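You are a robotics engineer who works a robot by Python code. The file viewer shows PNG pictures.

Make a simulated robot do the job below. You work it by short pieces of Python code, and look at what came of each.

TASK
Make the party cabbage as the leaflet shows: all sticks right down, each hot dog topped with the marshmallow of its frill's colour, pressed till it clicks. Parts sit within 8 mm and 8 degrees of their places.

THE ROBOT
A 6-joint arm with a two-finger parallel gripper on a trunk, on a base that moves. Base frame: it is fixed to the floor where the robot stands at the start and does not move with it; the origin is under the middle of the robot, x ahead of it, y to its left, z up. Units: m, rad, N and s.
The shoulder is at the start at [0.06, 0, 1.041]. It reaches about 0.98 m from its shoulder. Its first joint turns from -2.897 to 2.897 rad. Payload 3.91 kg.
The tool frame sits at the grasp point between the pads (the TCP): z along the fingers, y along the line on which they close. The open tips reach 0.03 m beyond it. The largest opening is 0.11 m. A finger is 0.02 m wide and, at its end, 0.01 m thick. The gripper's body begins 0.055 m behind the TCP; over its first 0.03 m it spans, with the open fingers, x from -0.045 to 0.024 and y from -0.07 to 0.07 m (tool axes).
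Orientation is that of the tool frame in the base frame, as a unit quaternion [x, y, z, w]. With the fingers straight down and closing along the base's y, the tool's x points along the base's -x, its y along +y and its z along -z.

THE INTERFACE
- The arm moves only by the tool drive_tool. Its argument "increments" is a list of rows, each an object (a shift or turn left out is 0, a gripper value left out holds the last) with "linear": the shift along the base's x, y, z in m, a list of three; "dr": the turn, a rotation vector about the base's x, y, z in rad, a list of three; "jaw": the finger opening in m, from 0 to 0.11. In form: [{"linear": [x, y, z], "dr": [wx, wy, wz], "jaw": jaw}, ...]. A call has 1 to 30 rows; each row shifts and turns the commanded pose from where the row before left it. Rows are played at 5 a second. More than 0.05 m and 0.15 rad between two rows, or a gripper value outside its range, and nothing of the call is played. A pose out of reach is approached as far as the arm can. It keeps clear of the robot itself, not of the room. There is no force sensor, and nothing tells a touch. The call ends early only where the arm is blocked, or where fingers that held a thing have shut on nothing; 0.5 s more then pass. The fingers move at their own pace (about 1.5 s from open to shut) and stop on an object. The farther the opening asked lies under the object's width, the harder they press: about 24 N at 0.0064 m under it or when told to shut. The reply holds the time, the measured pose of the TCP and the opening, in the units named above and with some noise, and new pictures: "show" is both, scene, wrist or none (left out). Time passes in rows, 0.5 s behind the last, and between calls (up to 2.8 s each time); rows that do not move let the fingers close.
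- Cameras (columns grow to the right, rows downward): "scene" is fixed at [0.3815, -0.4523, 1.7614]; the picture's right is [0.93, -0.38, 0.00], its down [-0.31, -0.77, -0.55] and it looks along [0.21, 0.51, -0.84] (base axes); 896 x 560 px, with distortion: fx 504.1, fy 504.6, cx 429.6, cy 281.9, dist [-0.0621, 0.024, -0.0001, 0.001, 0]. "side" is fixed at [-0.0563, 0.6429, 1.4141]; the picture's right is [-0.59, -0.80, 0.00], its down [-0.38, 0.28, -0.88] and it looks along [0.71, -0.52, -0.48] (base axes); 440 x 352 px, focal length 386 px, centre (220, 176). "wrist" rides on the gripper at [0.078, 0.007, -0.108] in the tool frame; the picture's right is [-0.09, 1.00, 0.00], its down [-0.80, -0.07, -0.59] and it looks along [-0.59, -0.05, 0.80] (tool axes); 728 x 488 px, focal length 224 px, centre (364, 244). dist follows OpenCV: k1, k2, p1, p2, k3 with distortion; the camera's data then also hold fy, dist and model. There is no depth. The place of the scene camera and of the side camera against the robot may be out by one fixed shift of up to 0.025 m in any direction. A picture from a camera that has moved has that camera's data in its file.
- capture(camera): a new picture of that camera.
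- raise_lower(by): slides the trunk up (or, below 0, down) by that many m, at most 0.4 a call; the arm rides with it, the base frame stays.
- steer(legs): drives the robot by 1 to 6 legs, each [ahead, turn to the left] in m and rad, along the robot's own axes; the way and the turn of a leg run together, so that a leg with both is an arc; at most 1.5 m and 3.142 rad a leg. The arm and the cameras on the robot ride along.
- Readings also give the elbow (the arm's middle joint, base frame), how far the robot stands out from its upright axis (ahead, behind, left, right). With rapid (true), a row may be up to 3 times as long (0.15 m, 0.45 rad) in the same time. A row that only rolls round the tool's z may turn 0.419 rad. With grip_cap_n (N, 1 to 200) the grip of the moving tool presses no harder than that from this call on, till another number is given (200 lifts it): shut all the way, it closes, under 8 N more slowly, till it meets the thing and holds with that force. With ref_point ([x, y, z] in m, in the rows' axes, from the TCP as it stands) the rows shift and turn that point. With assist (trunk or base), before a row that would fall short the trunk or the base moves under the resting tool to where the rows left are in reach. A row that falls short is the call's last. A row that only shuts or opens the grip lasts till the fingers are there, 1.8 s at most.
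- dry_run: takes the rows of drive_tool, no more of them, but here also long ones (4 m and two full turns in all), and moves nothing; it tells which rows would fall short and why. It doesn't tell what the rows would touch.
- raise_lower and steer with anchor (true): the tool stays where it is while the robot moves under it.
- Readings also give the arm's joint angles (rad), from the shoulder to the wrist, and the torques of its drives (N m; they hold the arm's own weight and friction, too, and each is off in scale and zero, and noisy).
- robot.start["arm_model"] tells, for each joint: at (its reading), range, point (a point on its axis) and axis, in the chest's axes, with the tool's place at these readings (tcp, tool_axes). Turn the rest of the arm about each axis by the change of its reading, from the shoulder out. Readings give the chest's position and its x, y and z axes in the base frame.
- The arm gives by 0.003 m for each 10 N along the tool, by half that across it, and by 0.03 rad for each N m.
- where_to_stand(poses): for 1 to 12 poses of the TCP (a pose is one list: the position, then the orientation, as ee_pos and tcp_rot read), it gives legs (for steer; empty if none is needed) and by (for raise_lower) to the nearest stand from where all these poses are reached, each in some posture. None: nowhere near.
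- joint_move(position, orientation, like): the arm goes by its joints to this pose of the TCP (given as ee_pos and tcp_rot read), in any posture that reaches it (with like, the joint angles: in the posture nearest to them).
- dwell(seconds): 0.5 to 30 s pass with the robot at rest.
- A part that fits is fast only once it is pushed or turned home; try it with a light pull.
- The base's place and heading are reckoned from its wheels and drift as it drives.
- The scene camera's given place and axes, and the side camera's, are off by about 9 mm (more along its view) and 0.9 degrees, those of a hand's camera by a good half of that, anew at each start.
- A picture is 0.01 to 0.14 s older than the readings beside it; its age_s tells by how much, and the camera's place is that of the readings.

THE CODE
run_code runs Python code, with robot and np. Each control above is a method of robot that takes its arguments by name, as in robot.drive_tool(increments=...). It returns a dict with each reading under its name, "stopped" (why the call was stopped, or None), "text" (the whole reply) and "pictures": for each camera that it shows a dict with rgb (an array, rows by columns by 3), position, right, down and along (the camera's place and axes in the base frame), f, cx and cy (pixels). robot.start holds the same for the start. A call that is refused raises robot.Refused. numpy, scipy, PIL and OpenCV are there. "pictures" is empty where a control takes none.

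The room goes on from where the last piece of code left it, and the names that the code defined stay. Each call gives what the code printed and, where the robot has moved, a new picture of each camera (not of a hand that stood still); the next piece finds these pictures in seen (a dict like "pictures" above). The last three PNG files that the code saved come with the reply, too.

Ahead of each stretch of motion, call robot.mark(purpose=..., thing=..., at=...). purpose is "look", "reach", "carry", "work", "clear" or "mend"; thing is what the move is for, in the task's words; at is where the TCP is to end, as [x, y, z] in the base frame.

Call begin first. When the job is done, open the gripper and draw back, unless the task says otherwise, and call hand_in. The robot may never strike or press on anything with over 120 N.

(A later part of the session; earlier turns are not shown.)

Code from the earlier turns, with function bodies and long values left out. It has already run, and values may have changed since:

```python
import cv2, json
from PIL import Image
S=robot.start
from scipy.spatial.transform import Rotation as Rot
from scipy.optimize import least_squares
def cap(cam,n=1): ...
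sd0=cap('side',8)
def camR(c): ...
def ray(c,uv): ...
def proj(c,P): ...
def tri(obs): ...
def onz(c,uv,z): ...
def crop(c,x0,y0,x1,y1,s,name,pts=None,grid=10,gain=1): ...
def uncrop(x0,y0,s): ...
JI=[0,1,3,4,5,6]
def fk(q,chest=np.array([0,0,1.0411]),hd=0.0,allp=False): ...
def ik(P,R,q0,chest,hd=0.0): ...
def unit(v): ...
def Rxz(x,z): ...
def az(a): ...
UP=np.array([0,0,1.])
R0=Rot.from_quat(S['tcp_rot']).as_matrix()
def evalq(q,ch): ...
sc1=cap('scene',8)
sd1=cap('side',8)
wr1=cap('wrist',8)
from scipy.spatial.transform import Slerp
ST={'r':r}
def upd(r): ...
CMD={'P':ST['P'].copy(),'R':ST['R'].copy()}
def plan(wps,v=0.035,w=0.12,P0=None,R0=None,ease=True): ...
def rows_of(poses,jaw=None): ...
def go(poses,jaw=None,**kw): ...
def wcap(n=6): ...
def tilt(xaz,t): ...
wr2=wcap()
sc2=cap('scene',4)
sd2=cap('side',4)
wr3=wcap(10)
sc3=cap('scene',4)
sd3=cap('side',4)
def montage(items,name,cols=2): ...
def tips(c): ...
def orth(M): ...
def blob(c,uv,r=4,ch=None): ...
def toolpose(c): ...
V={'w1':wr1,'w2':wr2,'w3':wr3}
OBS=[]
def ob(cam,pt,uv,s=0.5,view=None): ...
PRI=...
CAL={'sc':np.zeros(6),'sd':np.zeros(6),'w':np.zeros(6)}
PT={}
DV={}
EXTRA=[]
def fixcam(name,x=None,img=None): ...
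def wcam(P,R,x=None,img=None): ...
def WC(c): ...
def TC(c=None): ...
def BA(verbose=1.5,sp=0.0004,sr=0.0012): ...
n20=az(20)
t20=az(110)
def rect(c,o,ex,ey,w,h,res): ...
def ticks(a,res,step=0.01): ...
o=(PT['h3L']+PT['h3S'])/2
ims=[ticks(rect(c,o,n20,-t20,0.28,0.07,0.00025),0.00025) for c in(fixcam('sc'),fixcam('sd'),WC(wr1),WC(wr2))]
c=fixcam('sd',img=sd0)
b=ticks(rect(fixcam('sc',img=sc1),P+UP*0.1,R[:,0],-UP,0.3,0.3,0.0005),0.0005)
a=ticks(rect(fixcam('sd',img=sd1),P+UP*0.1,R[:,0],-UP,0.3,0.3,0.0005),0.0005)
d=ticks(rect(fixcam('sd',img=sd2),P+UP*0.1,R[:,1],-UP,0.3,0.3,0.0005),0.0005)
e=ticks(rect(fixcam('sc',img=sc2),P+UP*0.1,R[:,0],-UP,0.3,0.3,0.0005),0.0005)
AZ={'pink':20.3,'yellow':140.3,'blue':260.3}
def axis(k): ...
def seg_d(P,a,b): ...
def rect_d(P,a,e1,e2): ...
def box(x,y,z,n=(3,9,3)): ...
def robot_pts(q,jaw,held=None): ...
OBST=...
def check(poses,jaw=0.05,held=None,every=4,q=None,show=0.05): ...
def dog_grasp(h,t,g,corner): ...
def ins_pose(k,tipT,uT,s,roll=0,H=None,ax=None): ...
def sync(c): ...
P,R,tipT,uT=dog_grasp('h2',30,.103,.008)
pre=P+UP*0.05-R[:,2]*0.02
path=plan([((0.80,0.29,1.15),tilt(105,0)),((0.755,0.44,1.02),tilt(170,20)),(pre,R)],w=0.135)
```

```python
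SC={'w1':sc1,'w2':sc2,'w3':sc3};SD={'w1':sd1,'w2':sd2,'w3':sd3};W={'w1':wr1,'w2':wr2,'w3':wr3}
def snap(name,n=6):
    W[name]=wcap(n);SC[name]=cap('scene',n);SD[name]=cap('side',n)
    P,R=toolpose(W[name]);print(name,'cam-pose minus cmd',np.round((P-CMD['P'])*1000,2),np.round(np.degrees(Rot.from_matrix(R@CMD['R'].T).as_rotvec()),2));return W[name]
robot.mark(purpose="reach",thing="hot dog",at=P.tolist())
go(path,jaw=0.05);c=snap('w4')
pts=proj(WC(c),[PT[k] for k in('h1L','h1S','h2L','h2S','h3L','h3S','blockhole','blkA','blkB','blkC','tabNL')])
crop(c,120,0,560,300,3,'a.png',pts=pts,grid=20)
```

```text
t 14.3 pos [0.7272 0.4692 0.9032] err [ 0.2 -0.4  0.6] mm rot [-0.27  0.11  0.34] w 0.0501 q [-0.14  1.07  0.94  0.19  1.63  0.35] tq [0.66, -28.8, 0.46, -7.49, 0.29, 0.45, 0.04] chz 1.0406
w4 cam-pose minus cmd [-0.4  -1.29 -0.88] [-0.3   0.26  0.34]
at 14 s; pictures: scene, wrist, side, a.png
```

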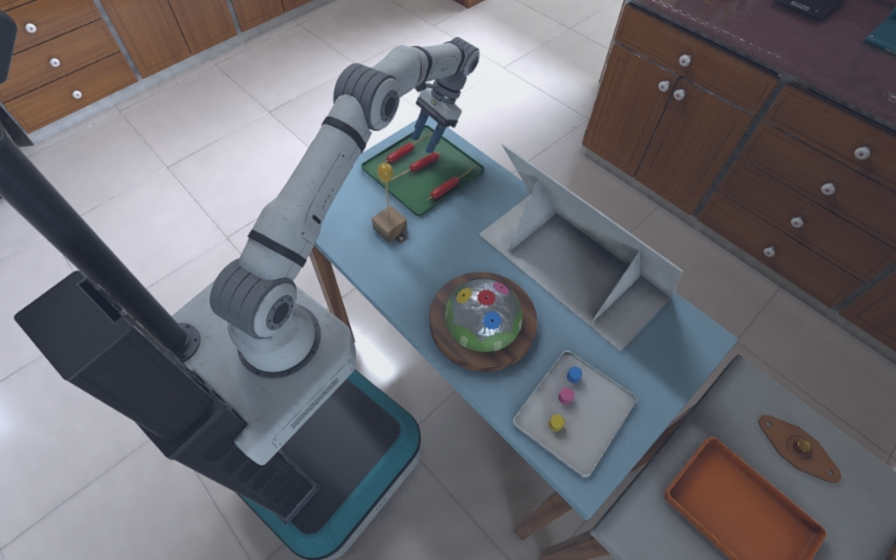

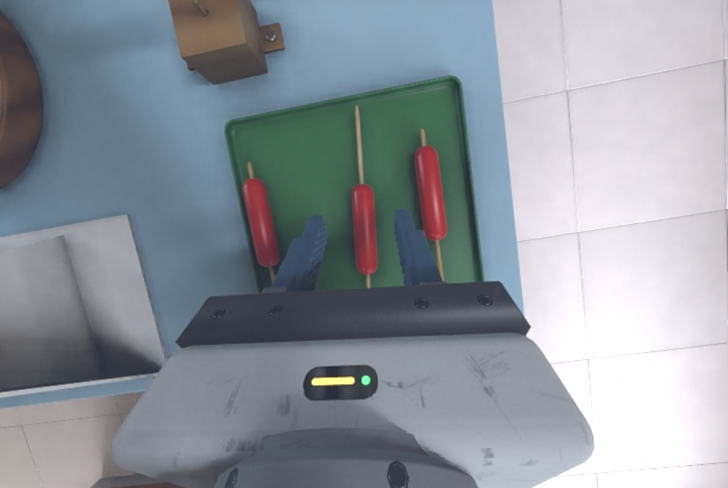

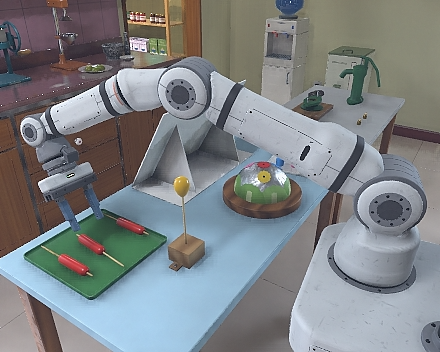

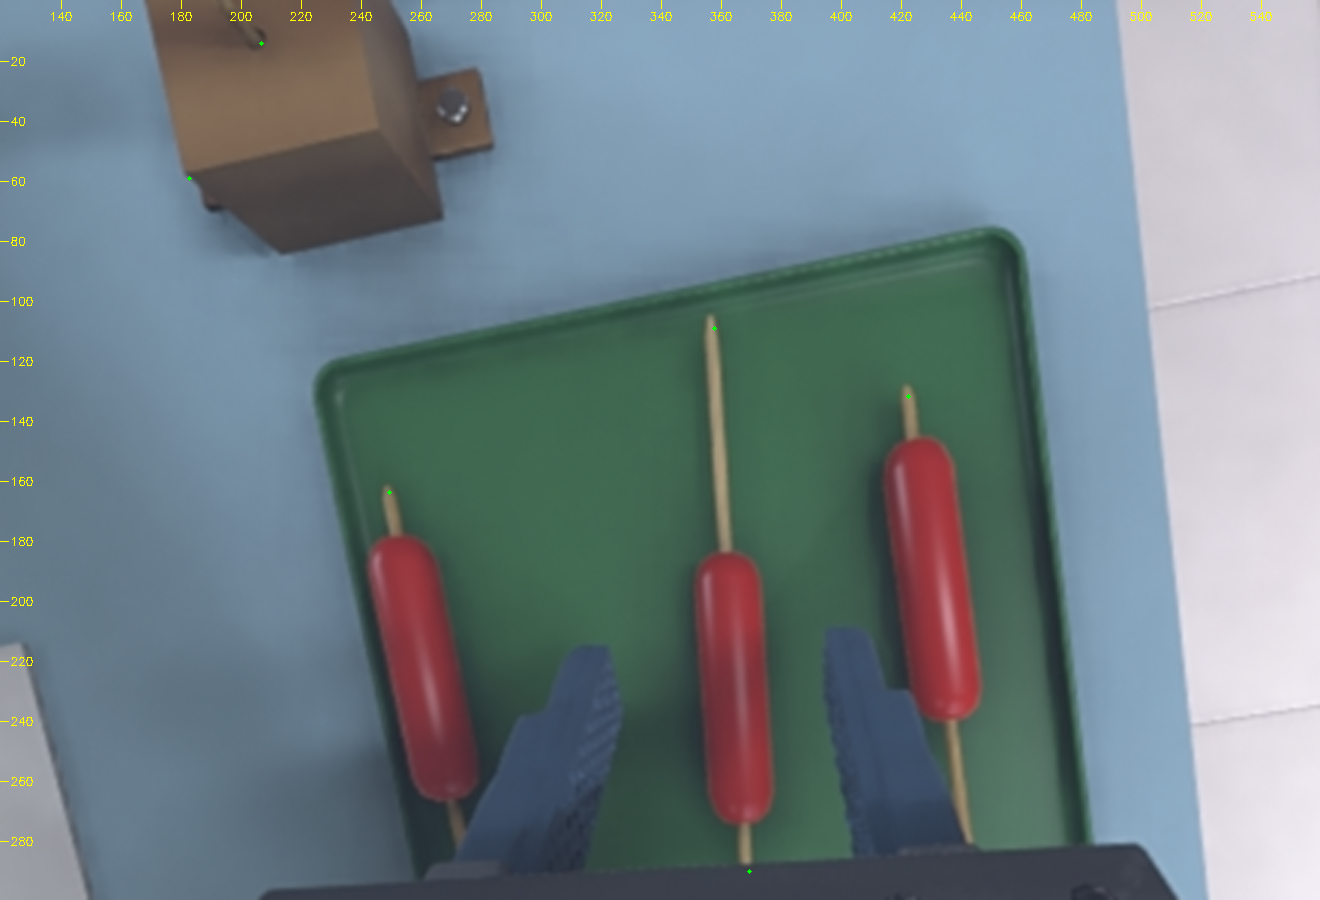

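```python
from scipy.special import erf
def trace(c,A_,B_,rad,n=3,search=4,minq=2.5,dbg=False):
    """centre points of a rod (radius rad) that lies near the 3D segment A_-B_"""
    out=[];img=c['rgb'].astype(np.float32)
    for i in range(n):
        a=A_+(B_-A_)*i/n;b=A_+(B_-A_)*(i+1)/n;m=(a+b)/2
        ua,ub=proj(c,a),proj(c,b);d=unit(ub-ua);nn=np.array([-d[1],d[0]])
        side=unit(np.cross(b-a,m-c['position']));hw=abs((proj(c,m+side*rad)-proj(c,m-side*rad))@nn)/2
        bias=((proj(c,m+side*rad)+proj(c,m-side*rad))/2-proj(c,m))@nn
        ss=np.arange(-(hw+search+4),hw+search+4.01,.25);al=np.linspace(0,1,max(3,int(np.linalg.norm(ub-ua)*2)))
        G=(ua+al[:,None,None]*(ub-ua)+ss[None,:,None]*nn).astype(np.float32)
        if G.min()<0 or G[...,0].max()>img.shape[1]-1 or G[...,1].max()>img.shape[0]-1: continue
        pr=cv2.remap(img,G[...,0],G[...,1],cv2.INTER_LINEAR).mean(0);best=None
        for o in np.arange(-search,search+.01,.05):
            x=ss-o
            if rad>0.005:
                f_=(pr[:,0]-pr[:,1])/(pr.sum(1)+60);sc_=(f_*((x+hw)*np.exp(-(x+hw)**2/3)-(x-hw)*np.exp(-(x-hw)**2/3))).sum()*30
            else:
                f_=pr[:,0]*1.0+pr[:,1]*0.2-pr[:,2]*0.9;sg=max(hw*.9,1.0);k=(1-x*x/sg**2)*np.exp(-x*x/2/sg**2);k-=k.mean();sc_=(f_*k).sum()/np.abs(k).sum()
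            if best is None or sc_>best[0]: best=(sc_,o)
        if dbg: print('   ',np.round(best,2),'hw %.1f'%hw)
        if best[0]>minq and abs(best[1])<search-.1: out.append((ua+ub)/2+nn*(best[1]-bias))
    return out
LOBS=[]
def CAM(cam,view): return WC(W[view]) if cam=='w' else fixcam(cam,img=(SC if cam=='sc' else SD)[view])
def lob(cam,view,pa,pb,s0,s1,rad,n=3,sg=0.3,**kw):
    a,b=PT[pa],PT[pb]
    if pa.startswith('t_'):
        P_,R_=toolpose(W[view]);a,b=P_+R_@a,P_+R_@b
    u=unit(b-a);l=trace(CAM(cam,view),a+u*s0,a+u*s1,rad,n,**kw)
    for uv in l: LOBS.append((cam,view,pa,pb,uv,sg))
    return l
def BA(verbose=2,sp=0.0004,sr=0.0012):
    pts=sorted({o[2] for o in OBS}|{o[2] for o in LOBS}|{o[3] for o in LOBS});vs=sorted(V);TP={v:toolpose(V[v]) for v in vs}
    for p in pts:
        if p in PT: continue
        if p in PRI: PT[p]=np.array(PRI[p][0],float);continue
        PT[p]=tri([(fixcam(o[0]) if o[0]!='w' else WC(V[o[1]]),o[3]) for o in OBS if o[2]==p])[0]
    x0=np.r_[CAL['sc'],CAL['sd'],CAL['w'],np.concatenate([DV.get(v,np.zeros(6)) for v in vs]),np.concatenate([PT[p] for p in pts])]
    o1=18+6*len(vs);pi={p:i for i,p in enumerate(pts)};vi={v:i for i,v in enumerate(vs)}
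    ALL=[o[:3] for o in OBS]+[o[:3] for o in LOBS]+[(o[0],o[1],o[3]) for o in LOBS];n0=len(OBS);n1=len(LOBS)
    jj=np.array([pi[a[2]] for a in ALL]);vv=np.array([vi.get(a[1],0) for a in ALL]);cc=np.array([a[0] for a in ALL]);tt=np.array([a[2].startswith('t_') for a in ALL])
    UV=np.array([o[3] for o in OBS]);SG=np.array([o[4] for o in OBS])[:,None];LUV=np.array([o[4] for o in LOBS]);LSG=np.array([o[5] for o in LOBS])
    P0=np.array([TP[v][0] for v in vs]);R0_=np.array([TP[v][1] for v in vs]);m1=(cc=='w')&~tt;m2=(cc!='w')&tt
    def f(x):
        X=x[o1:].reshape(-1,3);d=x[18:o1].reshape(-1,6);Pv=P0+d[:,:3];Rv=Rot.from_rotvec(d[:,3:]).as_matrix()@R0_
        Y=X[jj].copy();Y[m1]=np.einsum('ni,nij->nj',Y[m1]-Pv[vv[m1]],Rv[vv[m1]]);Y[m2]=np.einsum('nij,nj->ni',Rv[vv[m2]],Y[m2])+Pv[vv[m2]]
        E=np.zeros((len(ALL),2))
        for k,c in(('sc',fixcam('sc',x[:6])),('sd',fixcam('sd',x[6:12])),('w',wcam(np.zeros(3),np.eye(3),x[12:18]))): E[cc==k]=proj(c,Y[cc==k])
        a=E[n0:n0+n1];b=E[n0+n1:]-a;w=LUV-a
        res=[((E[:n0]-UV)/SG).ravel(),(b[:,0]*w[:,1]-b[:,1]*w[:,0])/np.linalg.norm(b,axis=1)/LSG,x[:12]/.02,x[12:18]/np.array([.005]*3+[.008]*3),x[18:o1]/np.tile([sp]*3+[sr]*3,len(vs))]
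        for p,(m,s) in PRI.items():
            if p in pi: res.append((X[pi[p]]-m)/s)
        for g in EXTRA: res.append(np.atleast_1d(g(lambda n:X[pi[n]])))
        return np.concatenate(res)
    s=least_squares(f,x0,loss='soft_l1',f_scale=1.5,x_scale=0.001,max_nfev=25);x=s.x
    CAL.update(sc=x[:6],sd=x[6:12],w=x[12:18])
    for i,v in enumerate(vs): DV[v]=x[18+6*i:24+6*i]
    for p in pts: PT[p]=x[o1+3*pi[p]:o1+3*pi[p]+3].copy()
    sd=np.sqrt(np.diag(np.linalg.inv(s.jac.T@s.jac+np.eye(len(x)))));BA.sd={p:sd[o1+3*pi[p]:o1+3*pi[p]+3]*1000 for p in pts}
    e=s.fun[:2*n0].reshape(-1,2);el=s.fun[2*n0:2*n0+n1]
    print('rms %.2f %.2f'%(np.sqrt((e**2).mean()),np.sqrt((el**2).mean())),'w',np.round(CAL['w']*1000,1),'+-',np.round(sd[12:18]*1000,1))
    for o,ee in zip(OBS,e):
        if np.abs(ee).max()>verbose: print('  res',o[:3],np.round(ee*o[4],1))
    for o,ee in zip(LOBS,el):
        if abs(ee)>verbose: print('  lres',o[:3],np.round(o[4]),np.round(ee*o[5],1))
def showpt(*ks):
    for p in ks: print(p,PT[p],np.round(BA.sd[p],1))
V['w4']=W['w4'];U=uncrop(120,0,3)
ob('w4','blkB',U(184,173),.7);ob('w4','leafbase',U(22,643),.7);ob('w4','blockhole',U(255,37),1)
ob('w4','h2L',U(711,322),1.5);ob('w4','h1S',U(908,391),1.5);ob('w4','h3S',U(388,491),1.5)
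its=[]
for cam,view,hs in[('sc','w1','h1 h2 h3'),('sd','w1','h1 h2 h3'),('w','w1','h1 h2 h3'),('w','w2','h3'),('w','w3','h1 h2 h3'),('w','w4','h1 h2 h3')]:
    l=[]
    for h in hs.split():
        if not(view=='w4' and h!='h2'): l+=lob(cam,view,h+'L',h+'S',.015,.062,.002,2)
        if not(view=='w3' and h=='h3'): l+=lob(cam,view,h+'L',h+'S',.095,.14,.0105,2,sg=.4)
EXTRA[:]=[lambda g:np.array([g(a)[2]-g('h2L')[2] for a in('h1L','h1S','h2S','h3L','h3S')])/.0001,
 lambda g:np.array([g(a)[2]-g('pink')[2] for a in('yellow','blue')]+list(((g('pink')+g('yellow')+g('blue'))/3-g('red'))[:2])+[np.linalg.norm(g(a)-g('red'))-np.linalg.norm(g('pink')-g('red')) for a in('yellow','blue')])/.00015]
BA();showpt('h1L','h1S','h2L','h2S','h3L','h3S','red','pink','yellow','blue');print({k:np.round(v*1000,1) for k,v in DV.items()})
o=(PT['h2L']+PT['h2S'])/2;u=unit(PT['h2L']-PT['h2S'])
Image.fromarray(ticks(rect(WC(W['w4']),o,u,np.cross(u,UP),0.22,0.05,0.000166667),0.000166667)).save('a.png')
```

```text
rms 0.42 0.28 w [ 6.1  4.8 -3.8  5.7  9.9  0.7] +- [0.6 0.4 0.6 1.1 1.6 1.7]
  res ('sc', None, 'blkA') [-1.4  0.8]
h1L [0.7842 0.5642 0.8138] [1.  0.7 0.9]
h1S [0.615  0.5033 0.8138] [0.9 0.7 0.9]
h2L [0.6039 0.4378 0.8138] [0.9 0.5 0.9]
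h2S [0.7792 0.4818 0.8138] [0.9 0.6 0.9]
h3L [0.8439 0.4011 0.8138] [0.8 0.6 0.9]
h3S [0.6741 0.3392 0.8138] [0.8 0.5 0.9]
red [ 0.6565 -0.0184  0.9074] [0.6 0.5 0.9]
pink [ 0.6996 -0.0026  0.893 ] [0.6 0.6 0.8]
yellow [0.6213 0.0109 0.893 ] [0.6 0.6 0.8]
blue [ 0.6489 -0.0636  0.893 ] [0.8 0.7 0.9]
{'w1': array([-0.1, -0.4,  0.2, -0.8,  0.2, -1. ]), 'w2': array([ 0.2,  0.4, -0.6,  0.7,  0. ,  0.5]), 'w3': array([-0.1, -0.1,  0.2, -0.3,  0.6,  0.2]), 'w4': array([ 0.1,  0.1,  0. ,  0.1, -0.1,  0.1])}
at 14 s; pictures: a.png
```

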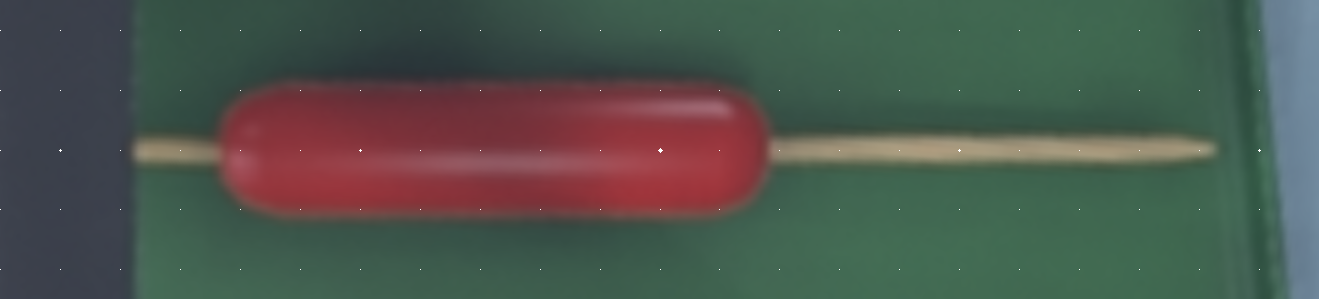

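```python
sync(W['w4'])
P,R,tipT,uT=dog_grasp('h2',30,.103,.008)
go(plan([(P+UP*0.02,R),(P,R)],v=0.02));c=snap('w5',3)
print(proj(WC(c),[PT['h2L'],PT['h2S']]))
def grip(w,**kw):
    r=robot.drive_tool(increments=[{'jaw':w}],**kw);upd(r);print('t',r['time'],'w',r['gripper_width'],r['stopped'],r['joint torques'])
grip(0.0);c=snap('w6',3)
o=(PT['h2L']+PT['h2S'])/2;u=unit(PT['h2L']-PT['h2S'])
Image.fromarray(np.vstack([ticks(rect(WC(W[k]),o,u,np.cross(u,UP),0.22,0.06,0.000166667),0.000166667) for k in('w5','w6')])).save('a.png')
```

```text
sync [-0.4  -1.29 -0.88] [-0.3   0.26  0.34]
t 15.6 pos [0.7171 0.4672 0.8363] err [ 0.1  1.  -0.5] mm rot [ 0.29  0.04 -0.16] w 0.0501 q [-0.14  1.12  1.02  0.2   1.49  0.33] tq [-0.31, -28.41, 0.24, -7.67, 0.24, 0.48, 0.04] chz 1.0407
w5 cam-pose minus cmd [-0.06  1.16  0.59] [ 0.25  0.01 -0.13]
[[345.3875  73.3603]
 [365.1948 327.9327]]
t 16.5 w 0.0201 None [-0.07, -27.69, 0.23, -7.29, 0.23, 0.55, 0.05]
w6 cam-pose minus cmd [0.02 1.25 1.1 ] [ 0.24 -0.02 -0.12]
at 17 s; pictures: scene, wrist, side, a.png
```

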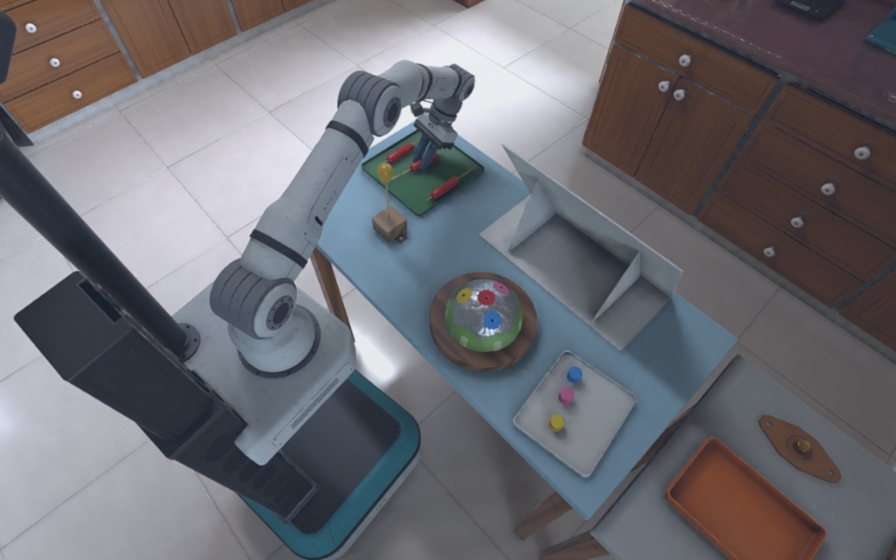

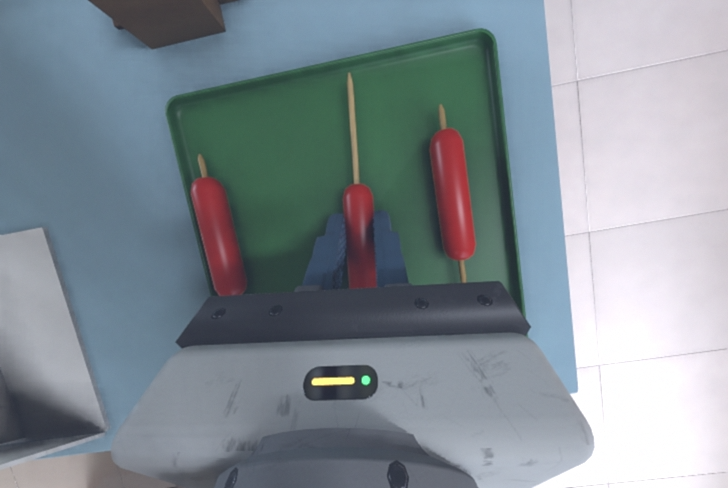

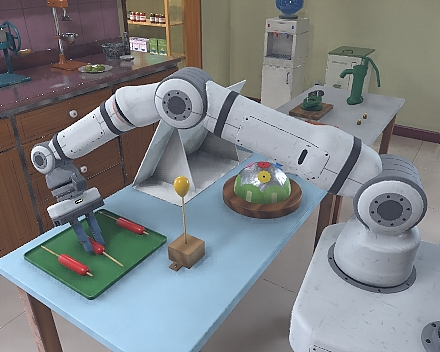

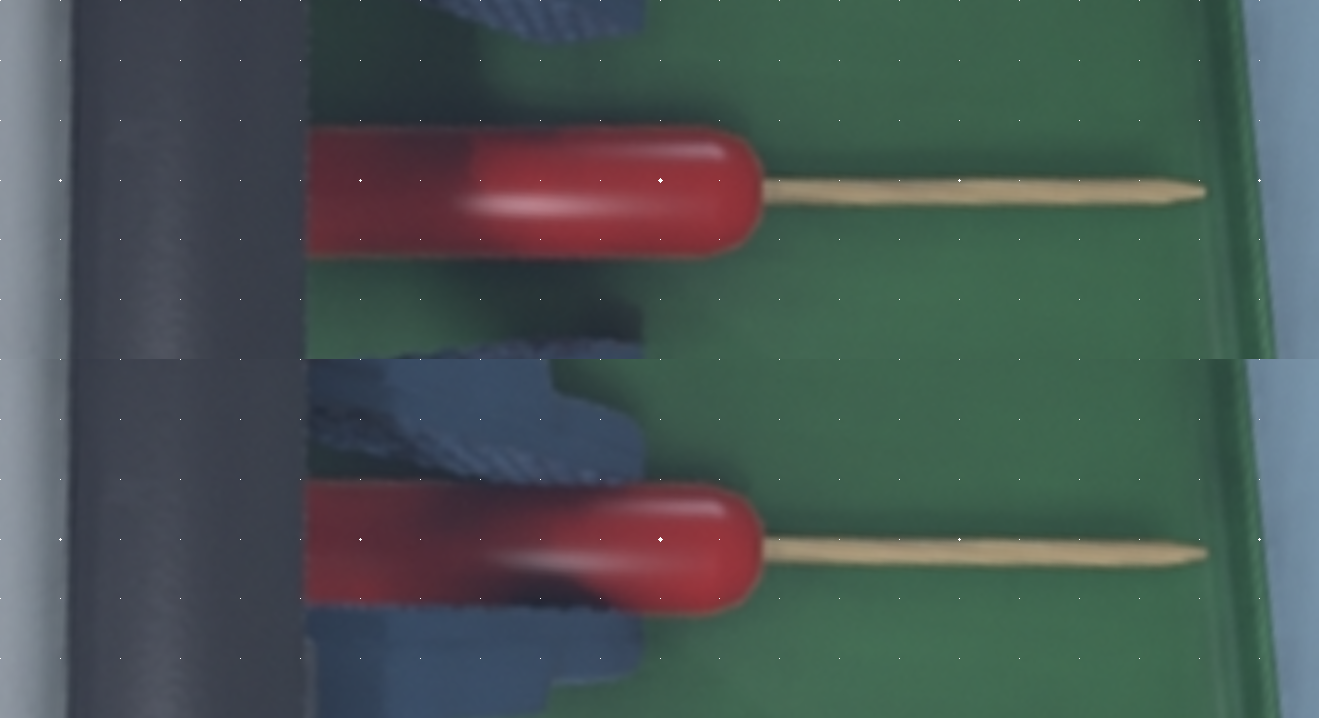

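```python
def held_from_grasp(c,h):
    P,R=toolpose(c);tc=TC(c)
    # tip: where the ray through it meets the level of the axis
    return P,R
def tip_px(c,tipT,uT):
    """find the tip of the held stick in a hand picture"""
    tc=TC(c);l=trace(tc,tipT-uT*.065,tipT-uT*.012,.002,4,search=7);l=np.array(l)
    k=np.polyfit(l[:,1],l[:,0],1);v0=proj(tc,tipT)[1];vs=np.arange(v0+12,v0-10,-.1)
    pr=cv2.remap(c['rgb'].astype(np.float32),np.polyval(k,vs)[None].astype(np.float32),vs[None].astype(np.float32),cv2.INTER_LINEAR)[0]
    d=np.linalg.norm(pr-pr[-30:].mean(0),axis=1);i=np.where(d>0.4*d[:30].mean())[0].max()
    return np.array([np.polyval(k,vs[i]),vs[i]]),l
uv,l=tip_px(W['w6'],tipT+uT*.002,uT);print(uv,l)
Pg,Rg=CMD['P'].copy(),CMD['R'].copy();cg=wcam(Pg,Rg)
tipT=Rg.T@(onz(cg,uv,PT['h2L'][2])-Pg);bT=Rg.T@(onz(cg,l[0],PT['h2L'][2])-Pg);uT=unit(tipT-bT);print(tipT,uT,tipT-uT*.105)
held=(np.array([tipT-uT*s for s in np.linspace(0,.185,10)]),.005)
Ph,Rh=ins_pose('blue',tipT,uT,.015,-30);print(Ph,Rh)
P2,_=ins_pose('blue',tipT,uT,.06,-30)
def mixR(a,b,t): return Slerp([0,1],Rot.from_matrix([a,b]))(t).as_matrix()
path=plan([(Pg+UP*.06,Rg),((.69,.36,1.09),mixR(Rg,Rh,.2)),((.645,.18,1.13),mixR(Rg,Rh,.5)),((.645,-.08,1.10),mixR(Rg,Rh,.92)),(P2,Rh),(Ph,Rh)],v=.04,w=.13)
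check(path,.02,held);print(len(path),robot.dry_run(increments=rows_of(path))['text'])
```

```text
[349.0105  71.9789] [[355.0389 159.5526]
 [353.7684 139.8835]
 [352.2232 119.8924]
 [350.951   99.5297]]
[0.09   0.0011 0.0785] [0.866  0.0057 0.5   ] [-0.0009  0.0005  0.026 ]
[ 0.6499 -0.124   1.0128] [[ 0.386   0.7852 -0.4842]
 [ 0.7998 -0.5464 -0.2484]
 [-0.4596 -0.2914 -0.8389]]
0 [0.717  0.4662 0.8564] [-0.15  1.09  1.02  0.19  1.52  0.34]  
4 [0.7029 0.4105 0.9981] [-0.1   0.79  1.2   0.16  1.63  0.56]  
8 [0.6795 0.3182 1.0993] [0.   0.53 1.38 0.08 1.72 0.87]  
12 [0.6479 0.1898 1.1272] [ 0.18  0.31  1.64 -0.04  1.69  1.21]  
16 [0.645  0.0578 1.1159] [ 0.42  0.26  1.75 -0.19  1.62  1.5 ]  
20 [ 0.645  -0.0744  1.0987] [ 0.68  0.31  1.75 -0.33  1.55  1.79]  
24 [ 0.6499 -0.124   1.0128] [ 0.77  0.44  1.8  -0.39  1.36  2.  ]  
  near: held-cabbage 10@24, fing-table 23@0, held-table 26@0
25 every row is in reach
at 17 s; pictures: scene, wrist, side
```

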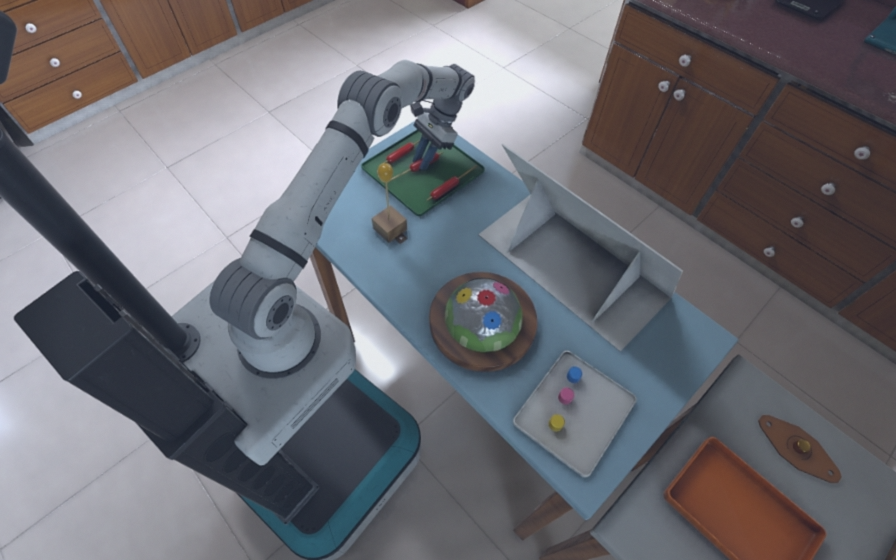

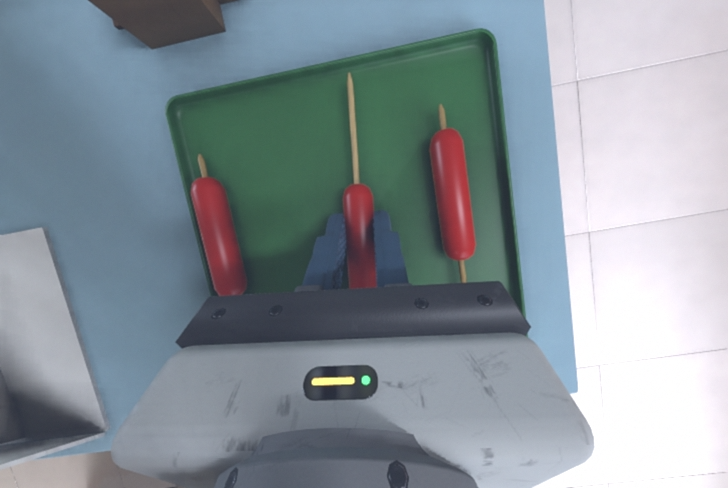

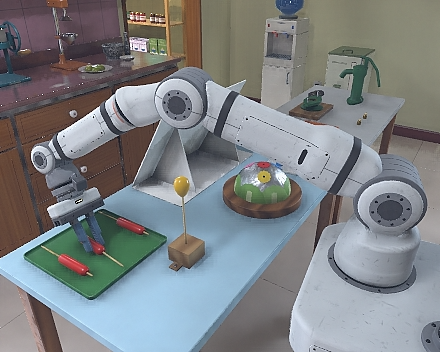

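```python
robot.mark(purpose="carry",thing="hot dog",at=Ph.tolist())
go(path[:19]);snap('w7')
go(path[19:]);c=snap('w8')
def held_pts(view,ss=(0,.075,.165,.185)):
    P,R=toolpose(W[view]);return [P+R@(tipT-uT*s) for s in ss]
HO=lambda:[PT[k] for k in('red','pink','yellow','blue')]
def around(c,X,hw,hh,s,pts=None,**kw):
    m=proj(c,X).astype(int);H_,W_=c['rgb'].shape[:2];x0=int(np.clip(m[0]-hw,0,W_-2*hw));y0=int(np.clip(m[1]-hh,0,H_-2*hh))
    print('crop origin',x0,y0,'scale',s)
    return (c,x0,y0,x0+2*hw,y0+2*hh,s,dict(pts=None if pts is None else proj(c,pts),**kw))
montage([around(CAM(cam,v),held_pts(v)[1],50,50,7,held_pts(v)+HO()) for v in('w7','w8') for cam in('sc','sd')],'a.png')
montage([around(CAM('w',v),PT['red'] if v=='w7' else PT['blue'],70,70,5,held_pts(v)+HO()) for v in('w7','w8')],'b.png')
```

```text
t 20.8 pos [ 0.6446 -0.0078  1.1088] err [-0.4  0.6  0.5] mm rot [-0.37 -0.15  0.1 ] w 0.0201 q [ 0.55  0.27  1.76 -0.27  1.59  1.65] tq [0.08, -16.25, 0.2, -7.81, -0.35, 0.53, 0.08] chz 1.0407
w7 cam-pose minus cmd [-0.05  0.63  0.26] [-0.48 -0.11  0.15]
t 22.4 pos [ 0.6484 -0.1235  1.0132] err [-1.5  0.5  0.4] mm rot [-0.65 -0.17  0.21] w 0.0201 q [ 0.76  0.44  1.81 -0.4   1.35  2.01] tq [0.88, -18.57, 0.21, -6.63, -0.3, 0.47, 0.0] chz 1.0407
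w8 cam-pose minus cmd [-0.69  1.24 -0.02] [-0.59 -0.23  0.25]
crop origin 421 194 scale 7
crop origin 217 64 scale 7
crop origin 453 275 scale 7
crop origin 243 88 scale 7
crop origin 379 46 scale 5
crop origin 277 0 scale 5
at 22 s; pictures: scene, wrist, side, a.png, b.png
```

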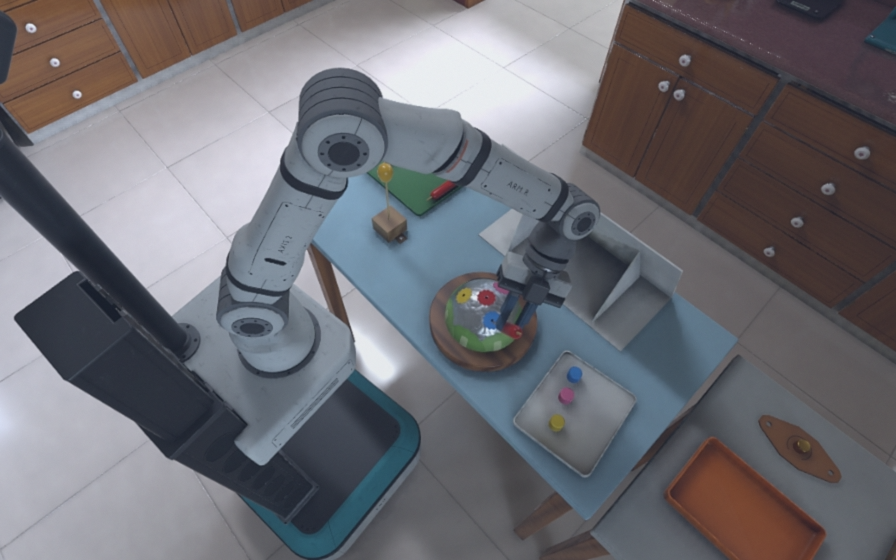

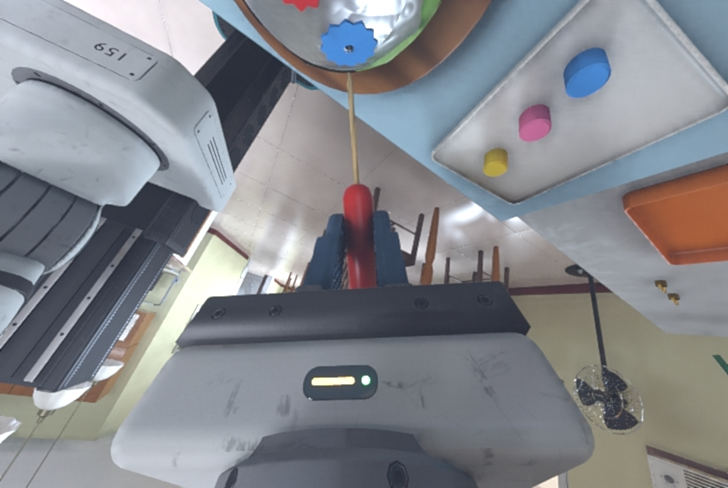

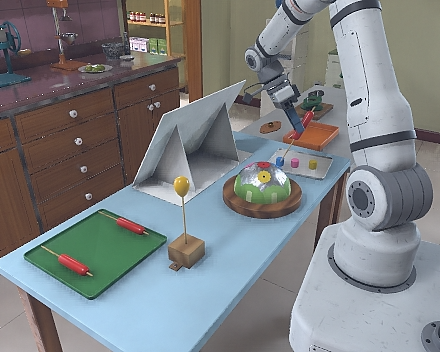

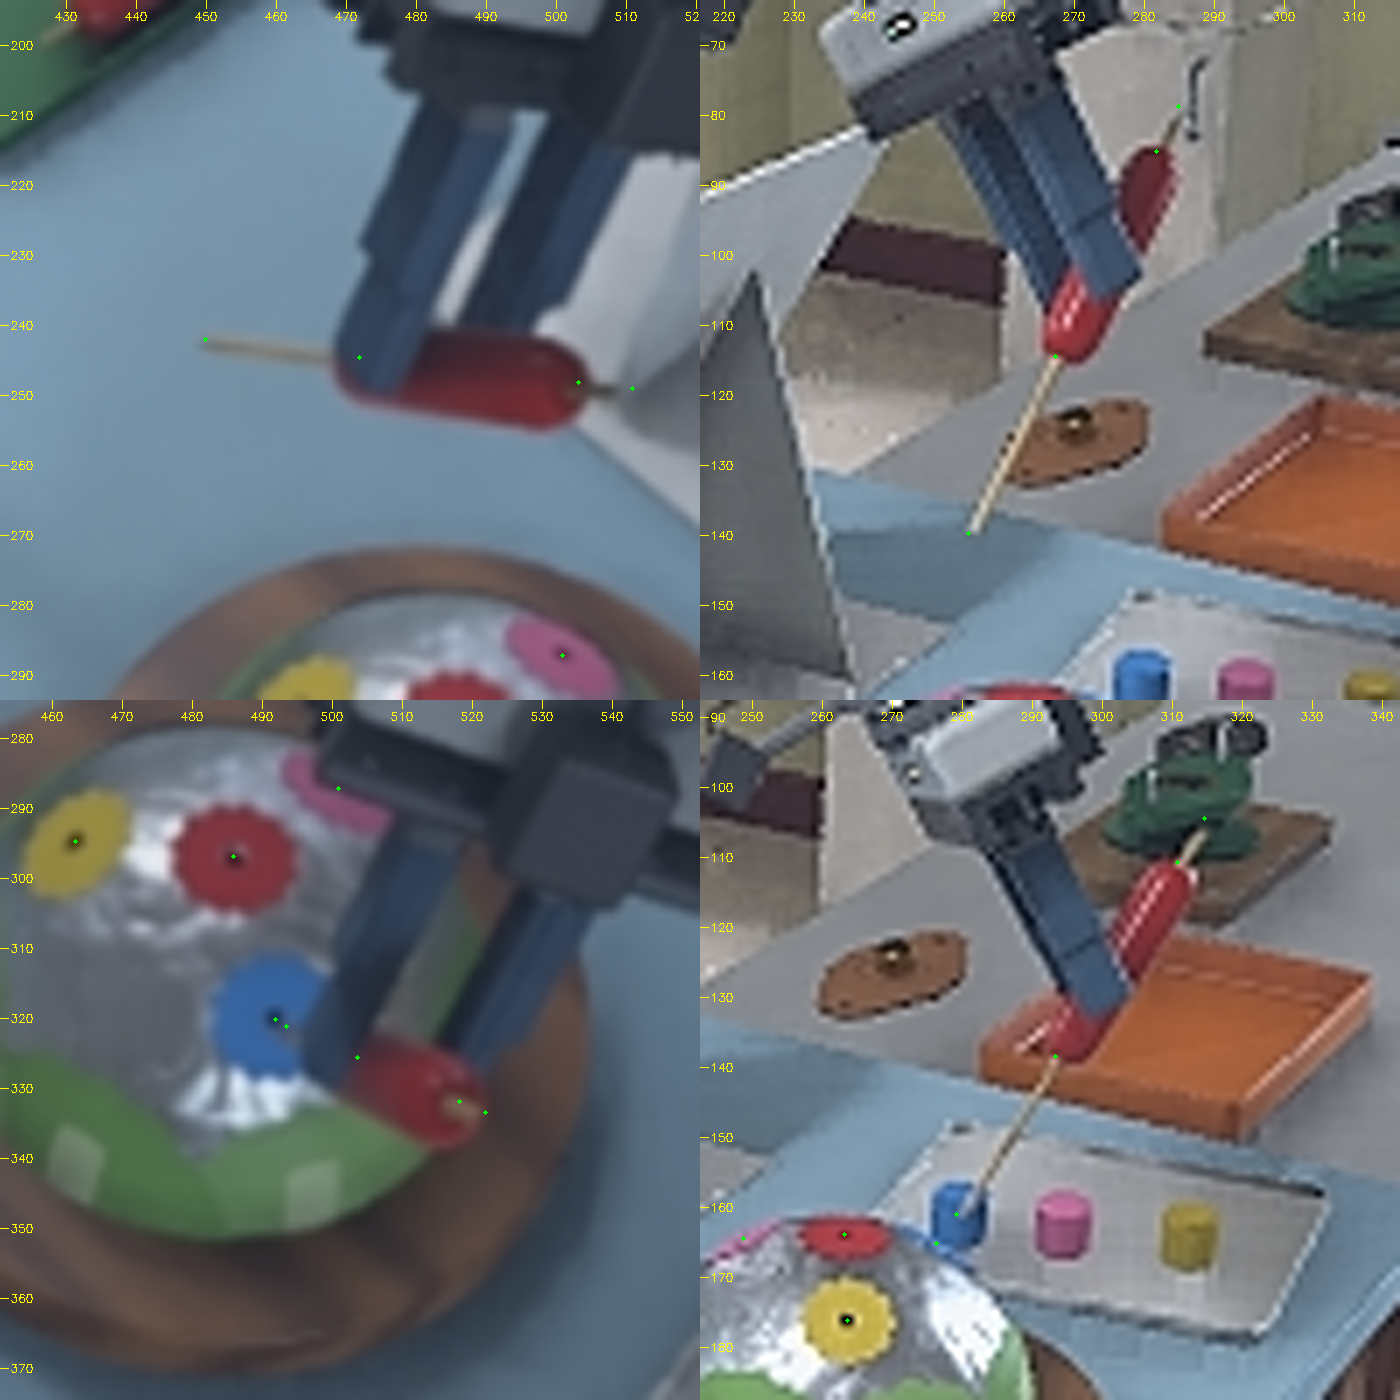

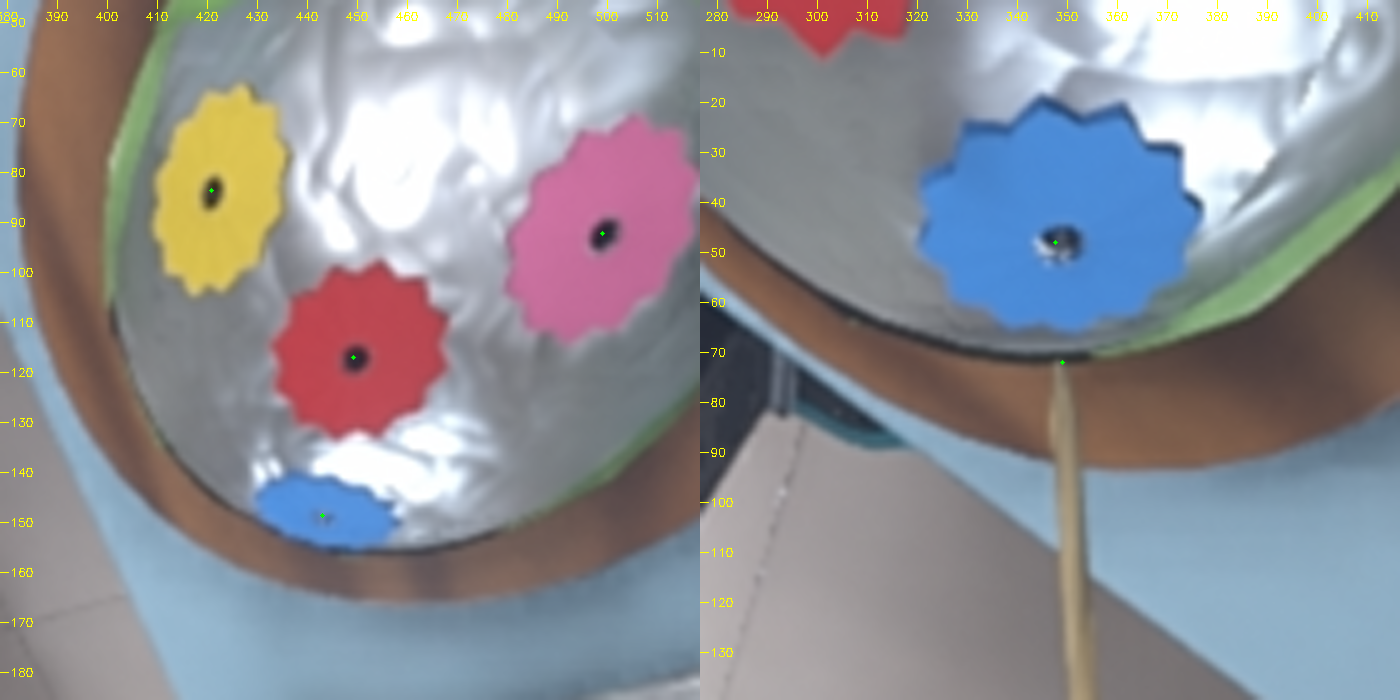

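```python
V['w7']=W['w7'];V['w8']=W['w8']
U=uncrop(379,46,5)
for k,uv in[('yellow',U(211,193)),('red',U(355,359)),('pink',U(604,235)),('blue',U(324,517))]: ob('w7',k,uv,.4)
U=uncrop(277,0,5);ob('w8','blue',U(359.5,244),.4)
PT['t_a1']=tipT.copy();PT['t_b1']=tipT-uT*.18
PRI['t_a1']=(tipT.copy(),.002);PRI['t_b1']=(tipT-uT*.18,.002)
ob('w8','t_a1',uv:=tip_px(W['w6'],tipT,uT)[0],.5)
print(lob('w','w7','t_a1','t_b1',.012,.065,.002,2),lob('w','w7','t_a1','t_b1',.085,.095,.011,1))
for cam,v in(('sc','w7'),('sd','w7'),('sd','w8')):
    print(cam,v,lob(cam,v,'t_a1','t_b1',.01,.05,.002,2,dbg=True))
print(lob('sc','w7','t_a1','t_b1',.13,.145,.011,1,sg=.5,dbg=True),lob('sd','w8','t_a1','t_b1',.135,.15,.011,1,sg=.5,dbg=True))
BA(sp=.0007,sr=.003);showpt('red','pink','yellow','blue','t_a1','t_b1');print({k:np.round(v*1000,1) for k,v in DV.items()})
def truepose(v):
    P,R=toolpose(W[v]);d=DV.get(v,np.zeros(6));return P+d[:3],Rot.from_rotvec(d[3:]).as_matrix()@R
def offset(v,a,b,k):
    P,R=truepose(v);tip=P+R@PT[a];u=unit(R@(PT[a]-PT[b]));ax=axis(k);d=tip-PT[k];s=d@ax;lat=d-s*ax
    ey=unit(R[:,1]-ax*(R[:,1]@ax));print('height %.1f  lateral (tool y, in plane) %.2f %.2f mm; angle'%(s*1000,lat@ey*1000,lat@np.cross(ey,ax)*1000),np.round(np.degrees(np.cross(u,-ax)),2))
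    return tip,u,s,lat
tip,u,s,lat=offset('w8','t_a1','t_b1','blue')
for k in AZ:
    d=PT[k]-PT['red'];print(k,np.degrees(np.arctan2(d[1],d[0])),2*np.degrees(np.arctan2(-d[2],np.hypot(*d[:2]))),np.hypot(*d[:2]))
crop(W['w8'],470,35,630,185,7,'a.png',pts=proj(WC(W['w8']),[PT['mblue'],PT['mpink'],PT['myellow']]))
```

```text
[array([351.0128, 111.2534]), array([353.6651, 151.2389])] [array([357.4465, 206.7211])]
    [9.81 0.4 ] hw 1.1
    [10.43  0.4 ] hw 1.1
sc w7 [array([455.4128, 243.0716]), array([461.2058, 243.7359])]
    [14.22  0.45] hw 0.8
    [12.1   0.45] hw 0.8
sd w7 [array([258.6393, 133.137 ]), array([261.9661, 126.3585])]
    [3.84 0.3 ] hw 0.7
    [6.91 0.05] hw 0.7
sd w8 [array([283.1779, 155.1521]), array([286.7177, 149.0206])]
    [58.52  0.4 ] hw 6.8
    [50.95  0.4 ] hw 3.9
[array([492.9377, 247.3928])] [array([306.6022, 117.8779])]
rms 0.40 0.28 w [ 6.2  4.6 -3.8  5.7  9.4 -0.2] +- [0.6 0.5 0.6 1.9 2.2 2. ]
red [ 0.6567 -0.0186  0.9076] [0.6 0.5 0.9]
pink [ 0.6997 -0.0027  0.8932] [0.6 0.6 0.8]
yellow [0.6213 0.0107 0.8932] [0.6 0.5 0.8]
blue [ 0.6492 -0.0639  0.8932] [0.6 0.6 0.8]
t_a1 [0.09   0.0005 0.0791] [0.4 0.4 1. ]
t_b1 [-0.066  -0.001  -0.0113] [1.8 0.6 1.4]
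{'w1': array([-0.2, -0.6,  0.5, -1.3,  1.1, -1.1]), 'w2': array([ 0.4,  0.5, -0.9,  0.2,  0.5,  0.9]), 'w3': array([-0. , -0.2,  0.3, -0.7,  0.7,  0.1]), 'w4': array([ 0. ,  0.1,  0.1,  0.2, -0.2, -0. ]), 'w7': array([-0.2,  0. , -0.2,  0.1,  0. , -0.4]), 'w8': array([ 0. ,  0.1,  0.1,  0.3, -0.1, -0. ])}
height 13.9  lateral (tool y, in plane) -1.20 1.00 mm; angle [0.69 0.07 0.13]
pink 20.353648843628395 34.991914151147434 0.04588908442139728
yellow 140.36407582573912 34.94945425913574 0.04591779423965495
blue -99.42280865908499 35.057128024430675 0.045851848384365346
at 22 s; pictures: a.png
```

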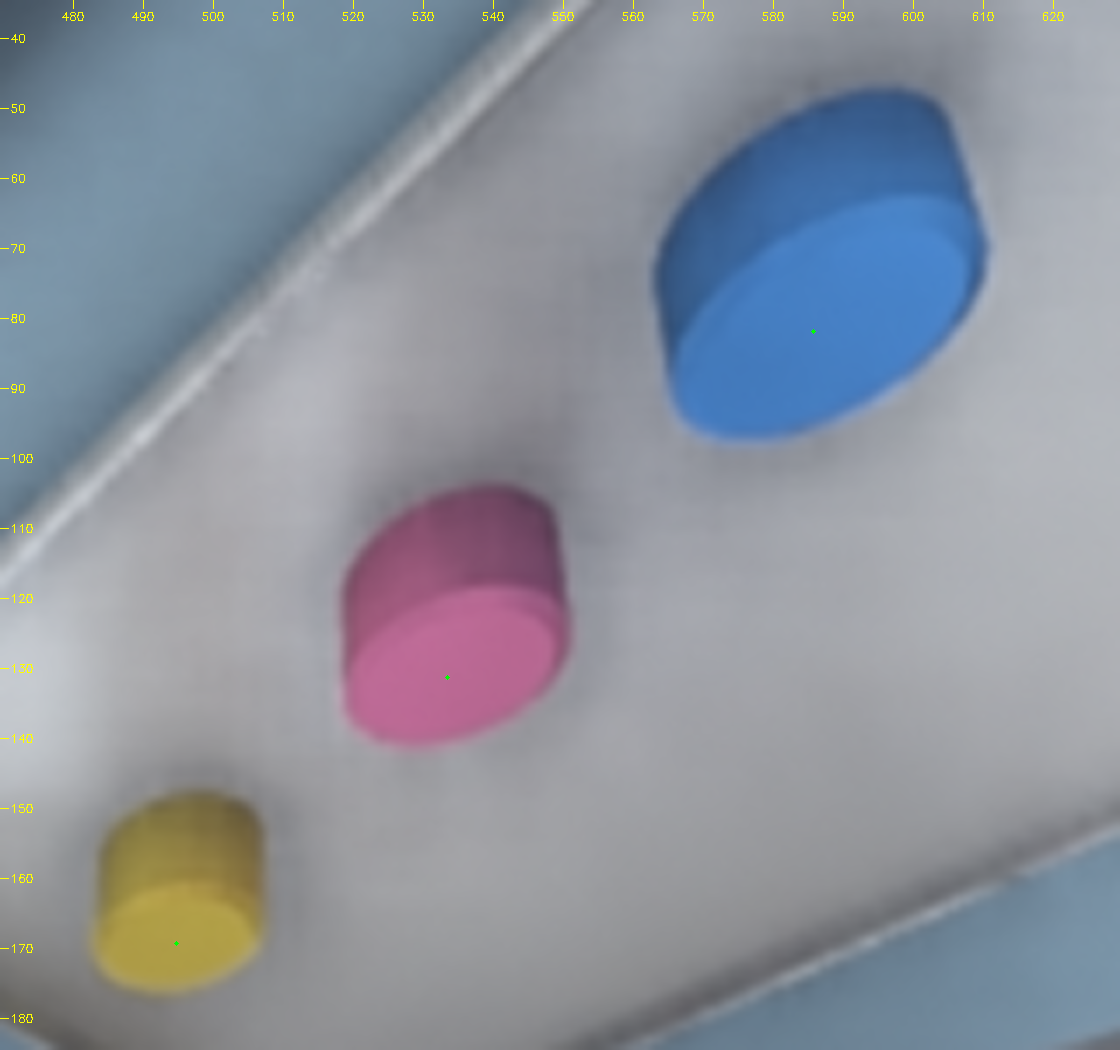

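```python
AZ.update(pink=20.4,yellow=140.4,blue=260.4)
def corr_pose(v,a,b,k,s,gain=1.0):
    P,R=truepose(v);u=unit(R@(PT[a]-PT[b]));ax=axis(k)
    dR=Rot.from_rotvec(np.cross(u,-ax)*gain).as_matrix();Pn=PT[k]+ax*s-dR@R@PT[a]
    return CMD['P']+Pn-P,dR@CMD['R']
def look(v,a,b,k,ss=(0,.075,.165),name='a.png'):
    P,R=truepose(v);u=unit(PT[b]-PT[a]);pts=[P+R@(PT[a]+u*s) for s in ss]+HO()
    montage([around(CAM('w',v),PT[k],45,45,7,None),around(CAM('w',v),PT[k],45,45,7,pts),around(CAM('sc',v),pts[1],45,45,7,pts),around(CAM('sd',v),pts[1],45,45,7,pts)],name)
go(plan([corr_pose('w8','t_a1','t_b1','blue',.001)],v=.007));snap('w9')
offset('w9','t_a1','t_b1','blue');look('w9','t_a1','t_b1','blue')
```

```text
t 23.3 pos [ 0.652  -0.117   1.0021] err [-1.   1.1  0.3] mm rot [-0.51 -0.07  0.06] w 0.0201 q [ 0.75  0.46  1.81 -0.38  1.34  2.02] tq [-0.43, -19.31, 0.21, -6.92, -0.33, 0.46, 0.05] chz 1.0407
w9 cam-pose minus cmd [-0.84  0.93  0.64] [-0.67 -0.12  0.1 ]
height 1.8  lateral (tool y, in plane) -0.03 0.28 mm; angle [ 0.12 -0.02  0.  ]
crop origin 303 23 scale 7
crop origin 303 23 scale 7
crop origin 457 279 scale 7
crop origin 245 97 scale 7
at 23 s; pictures: scene, wrist, side, a.png
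```

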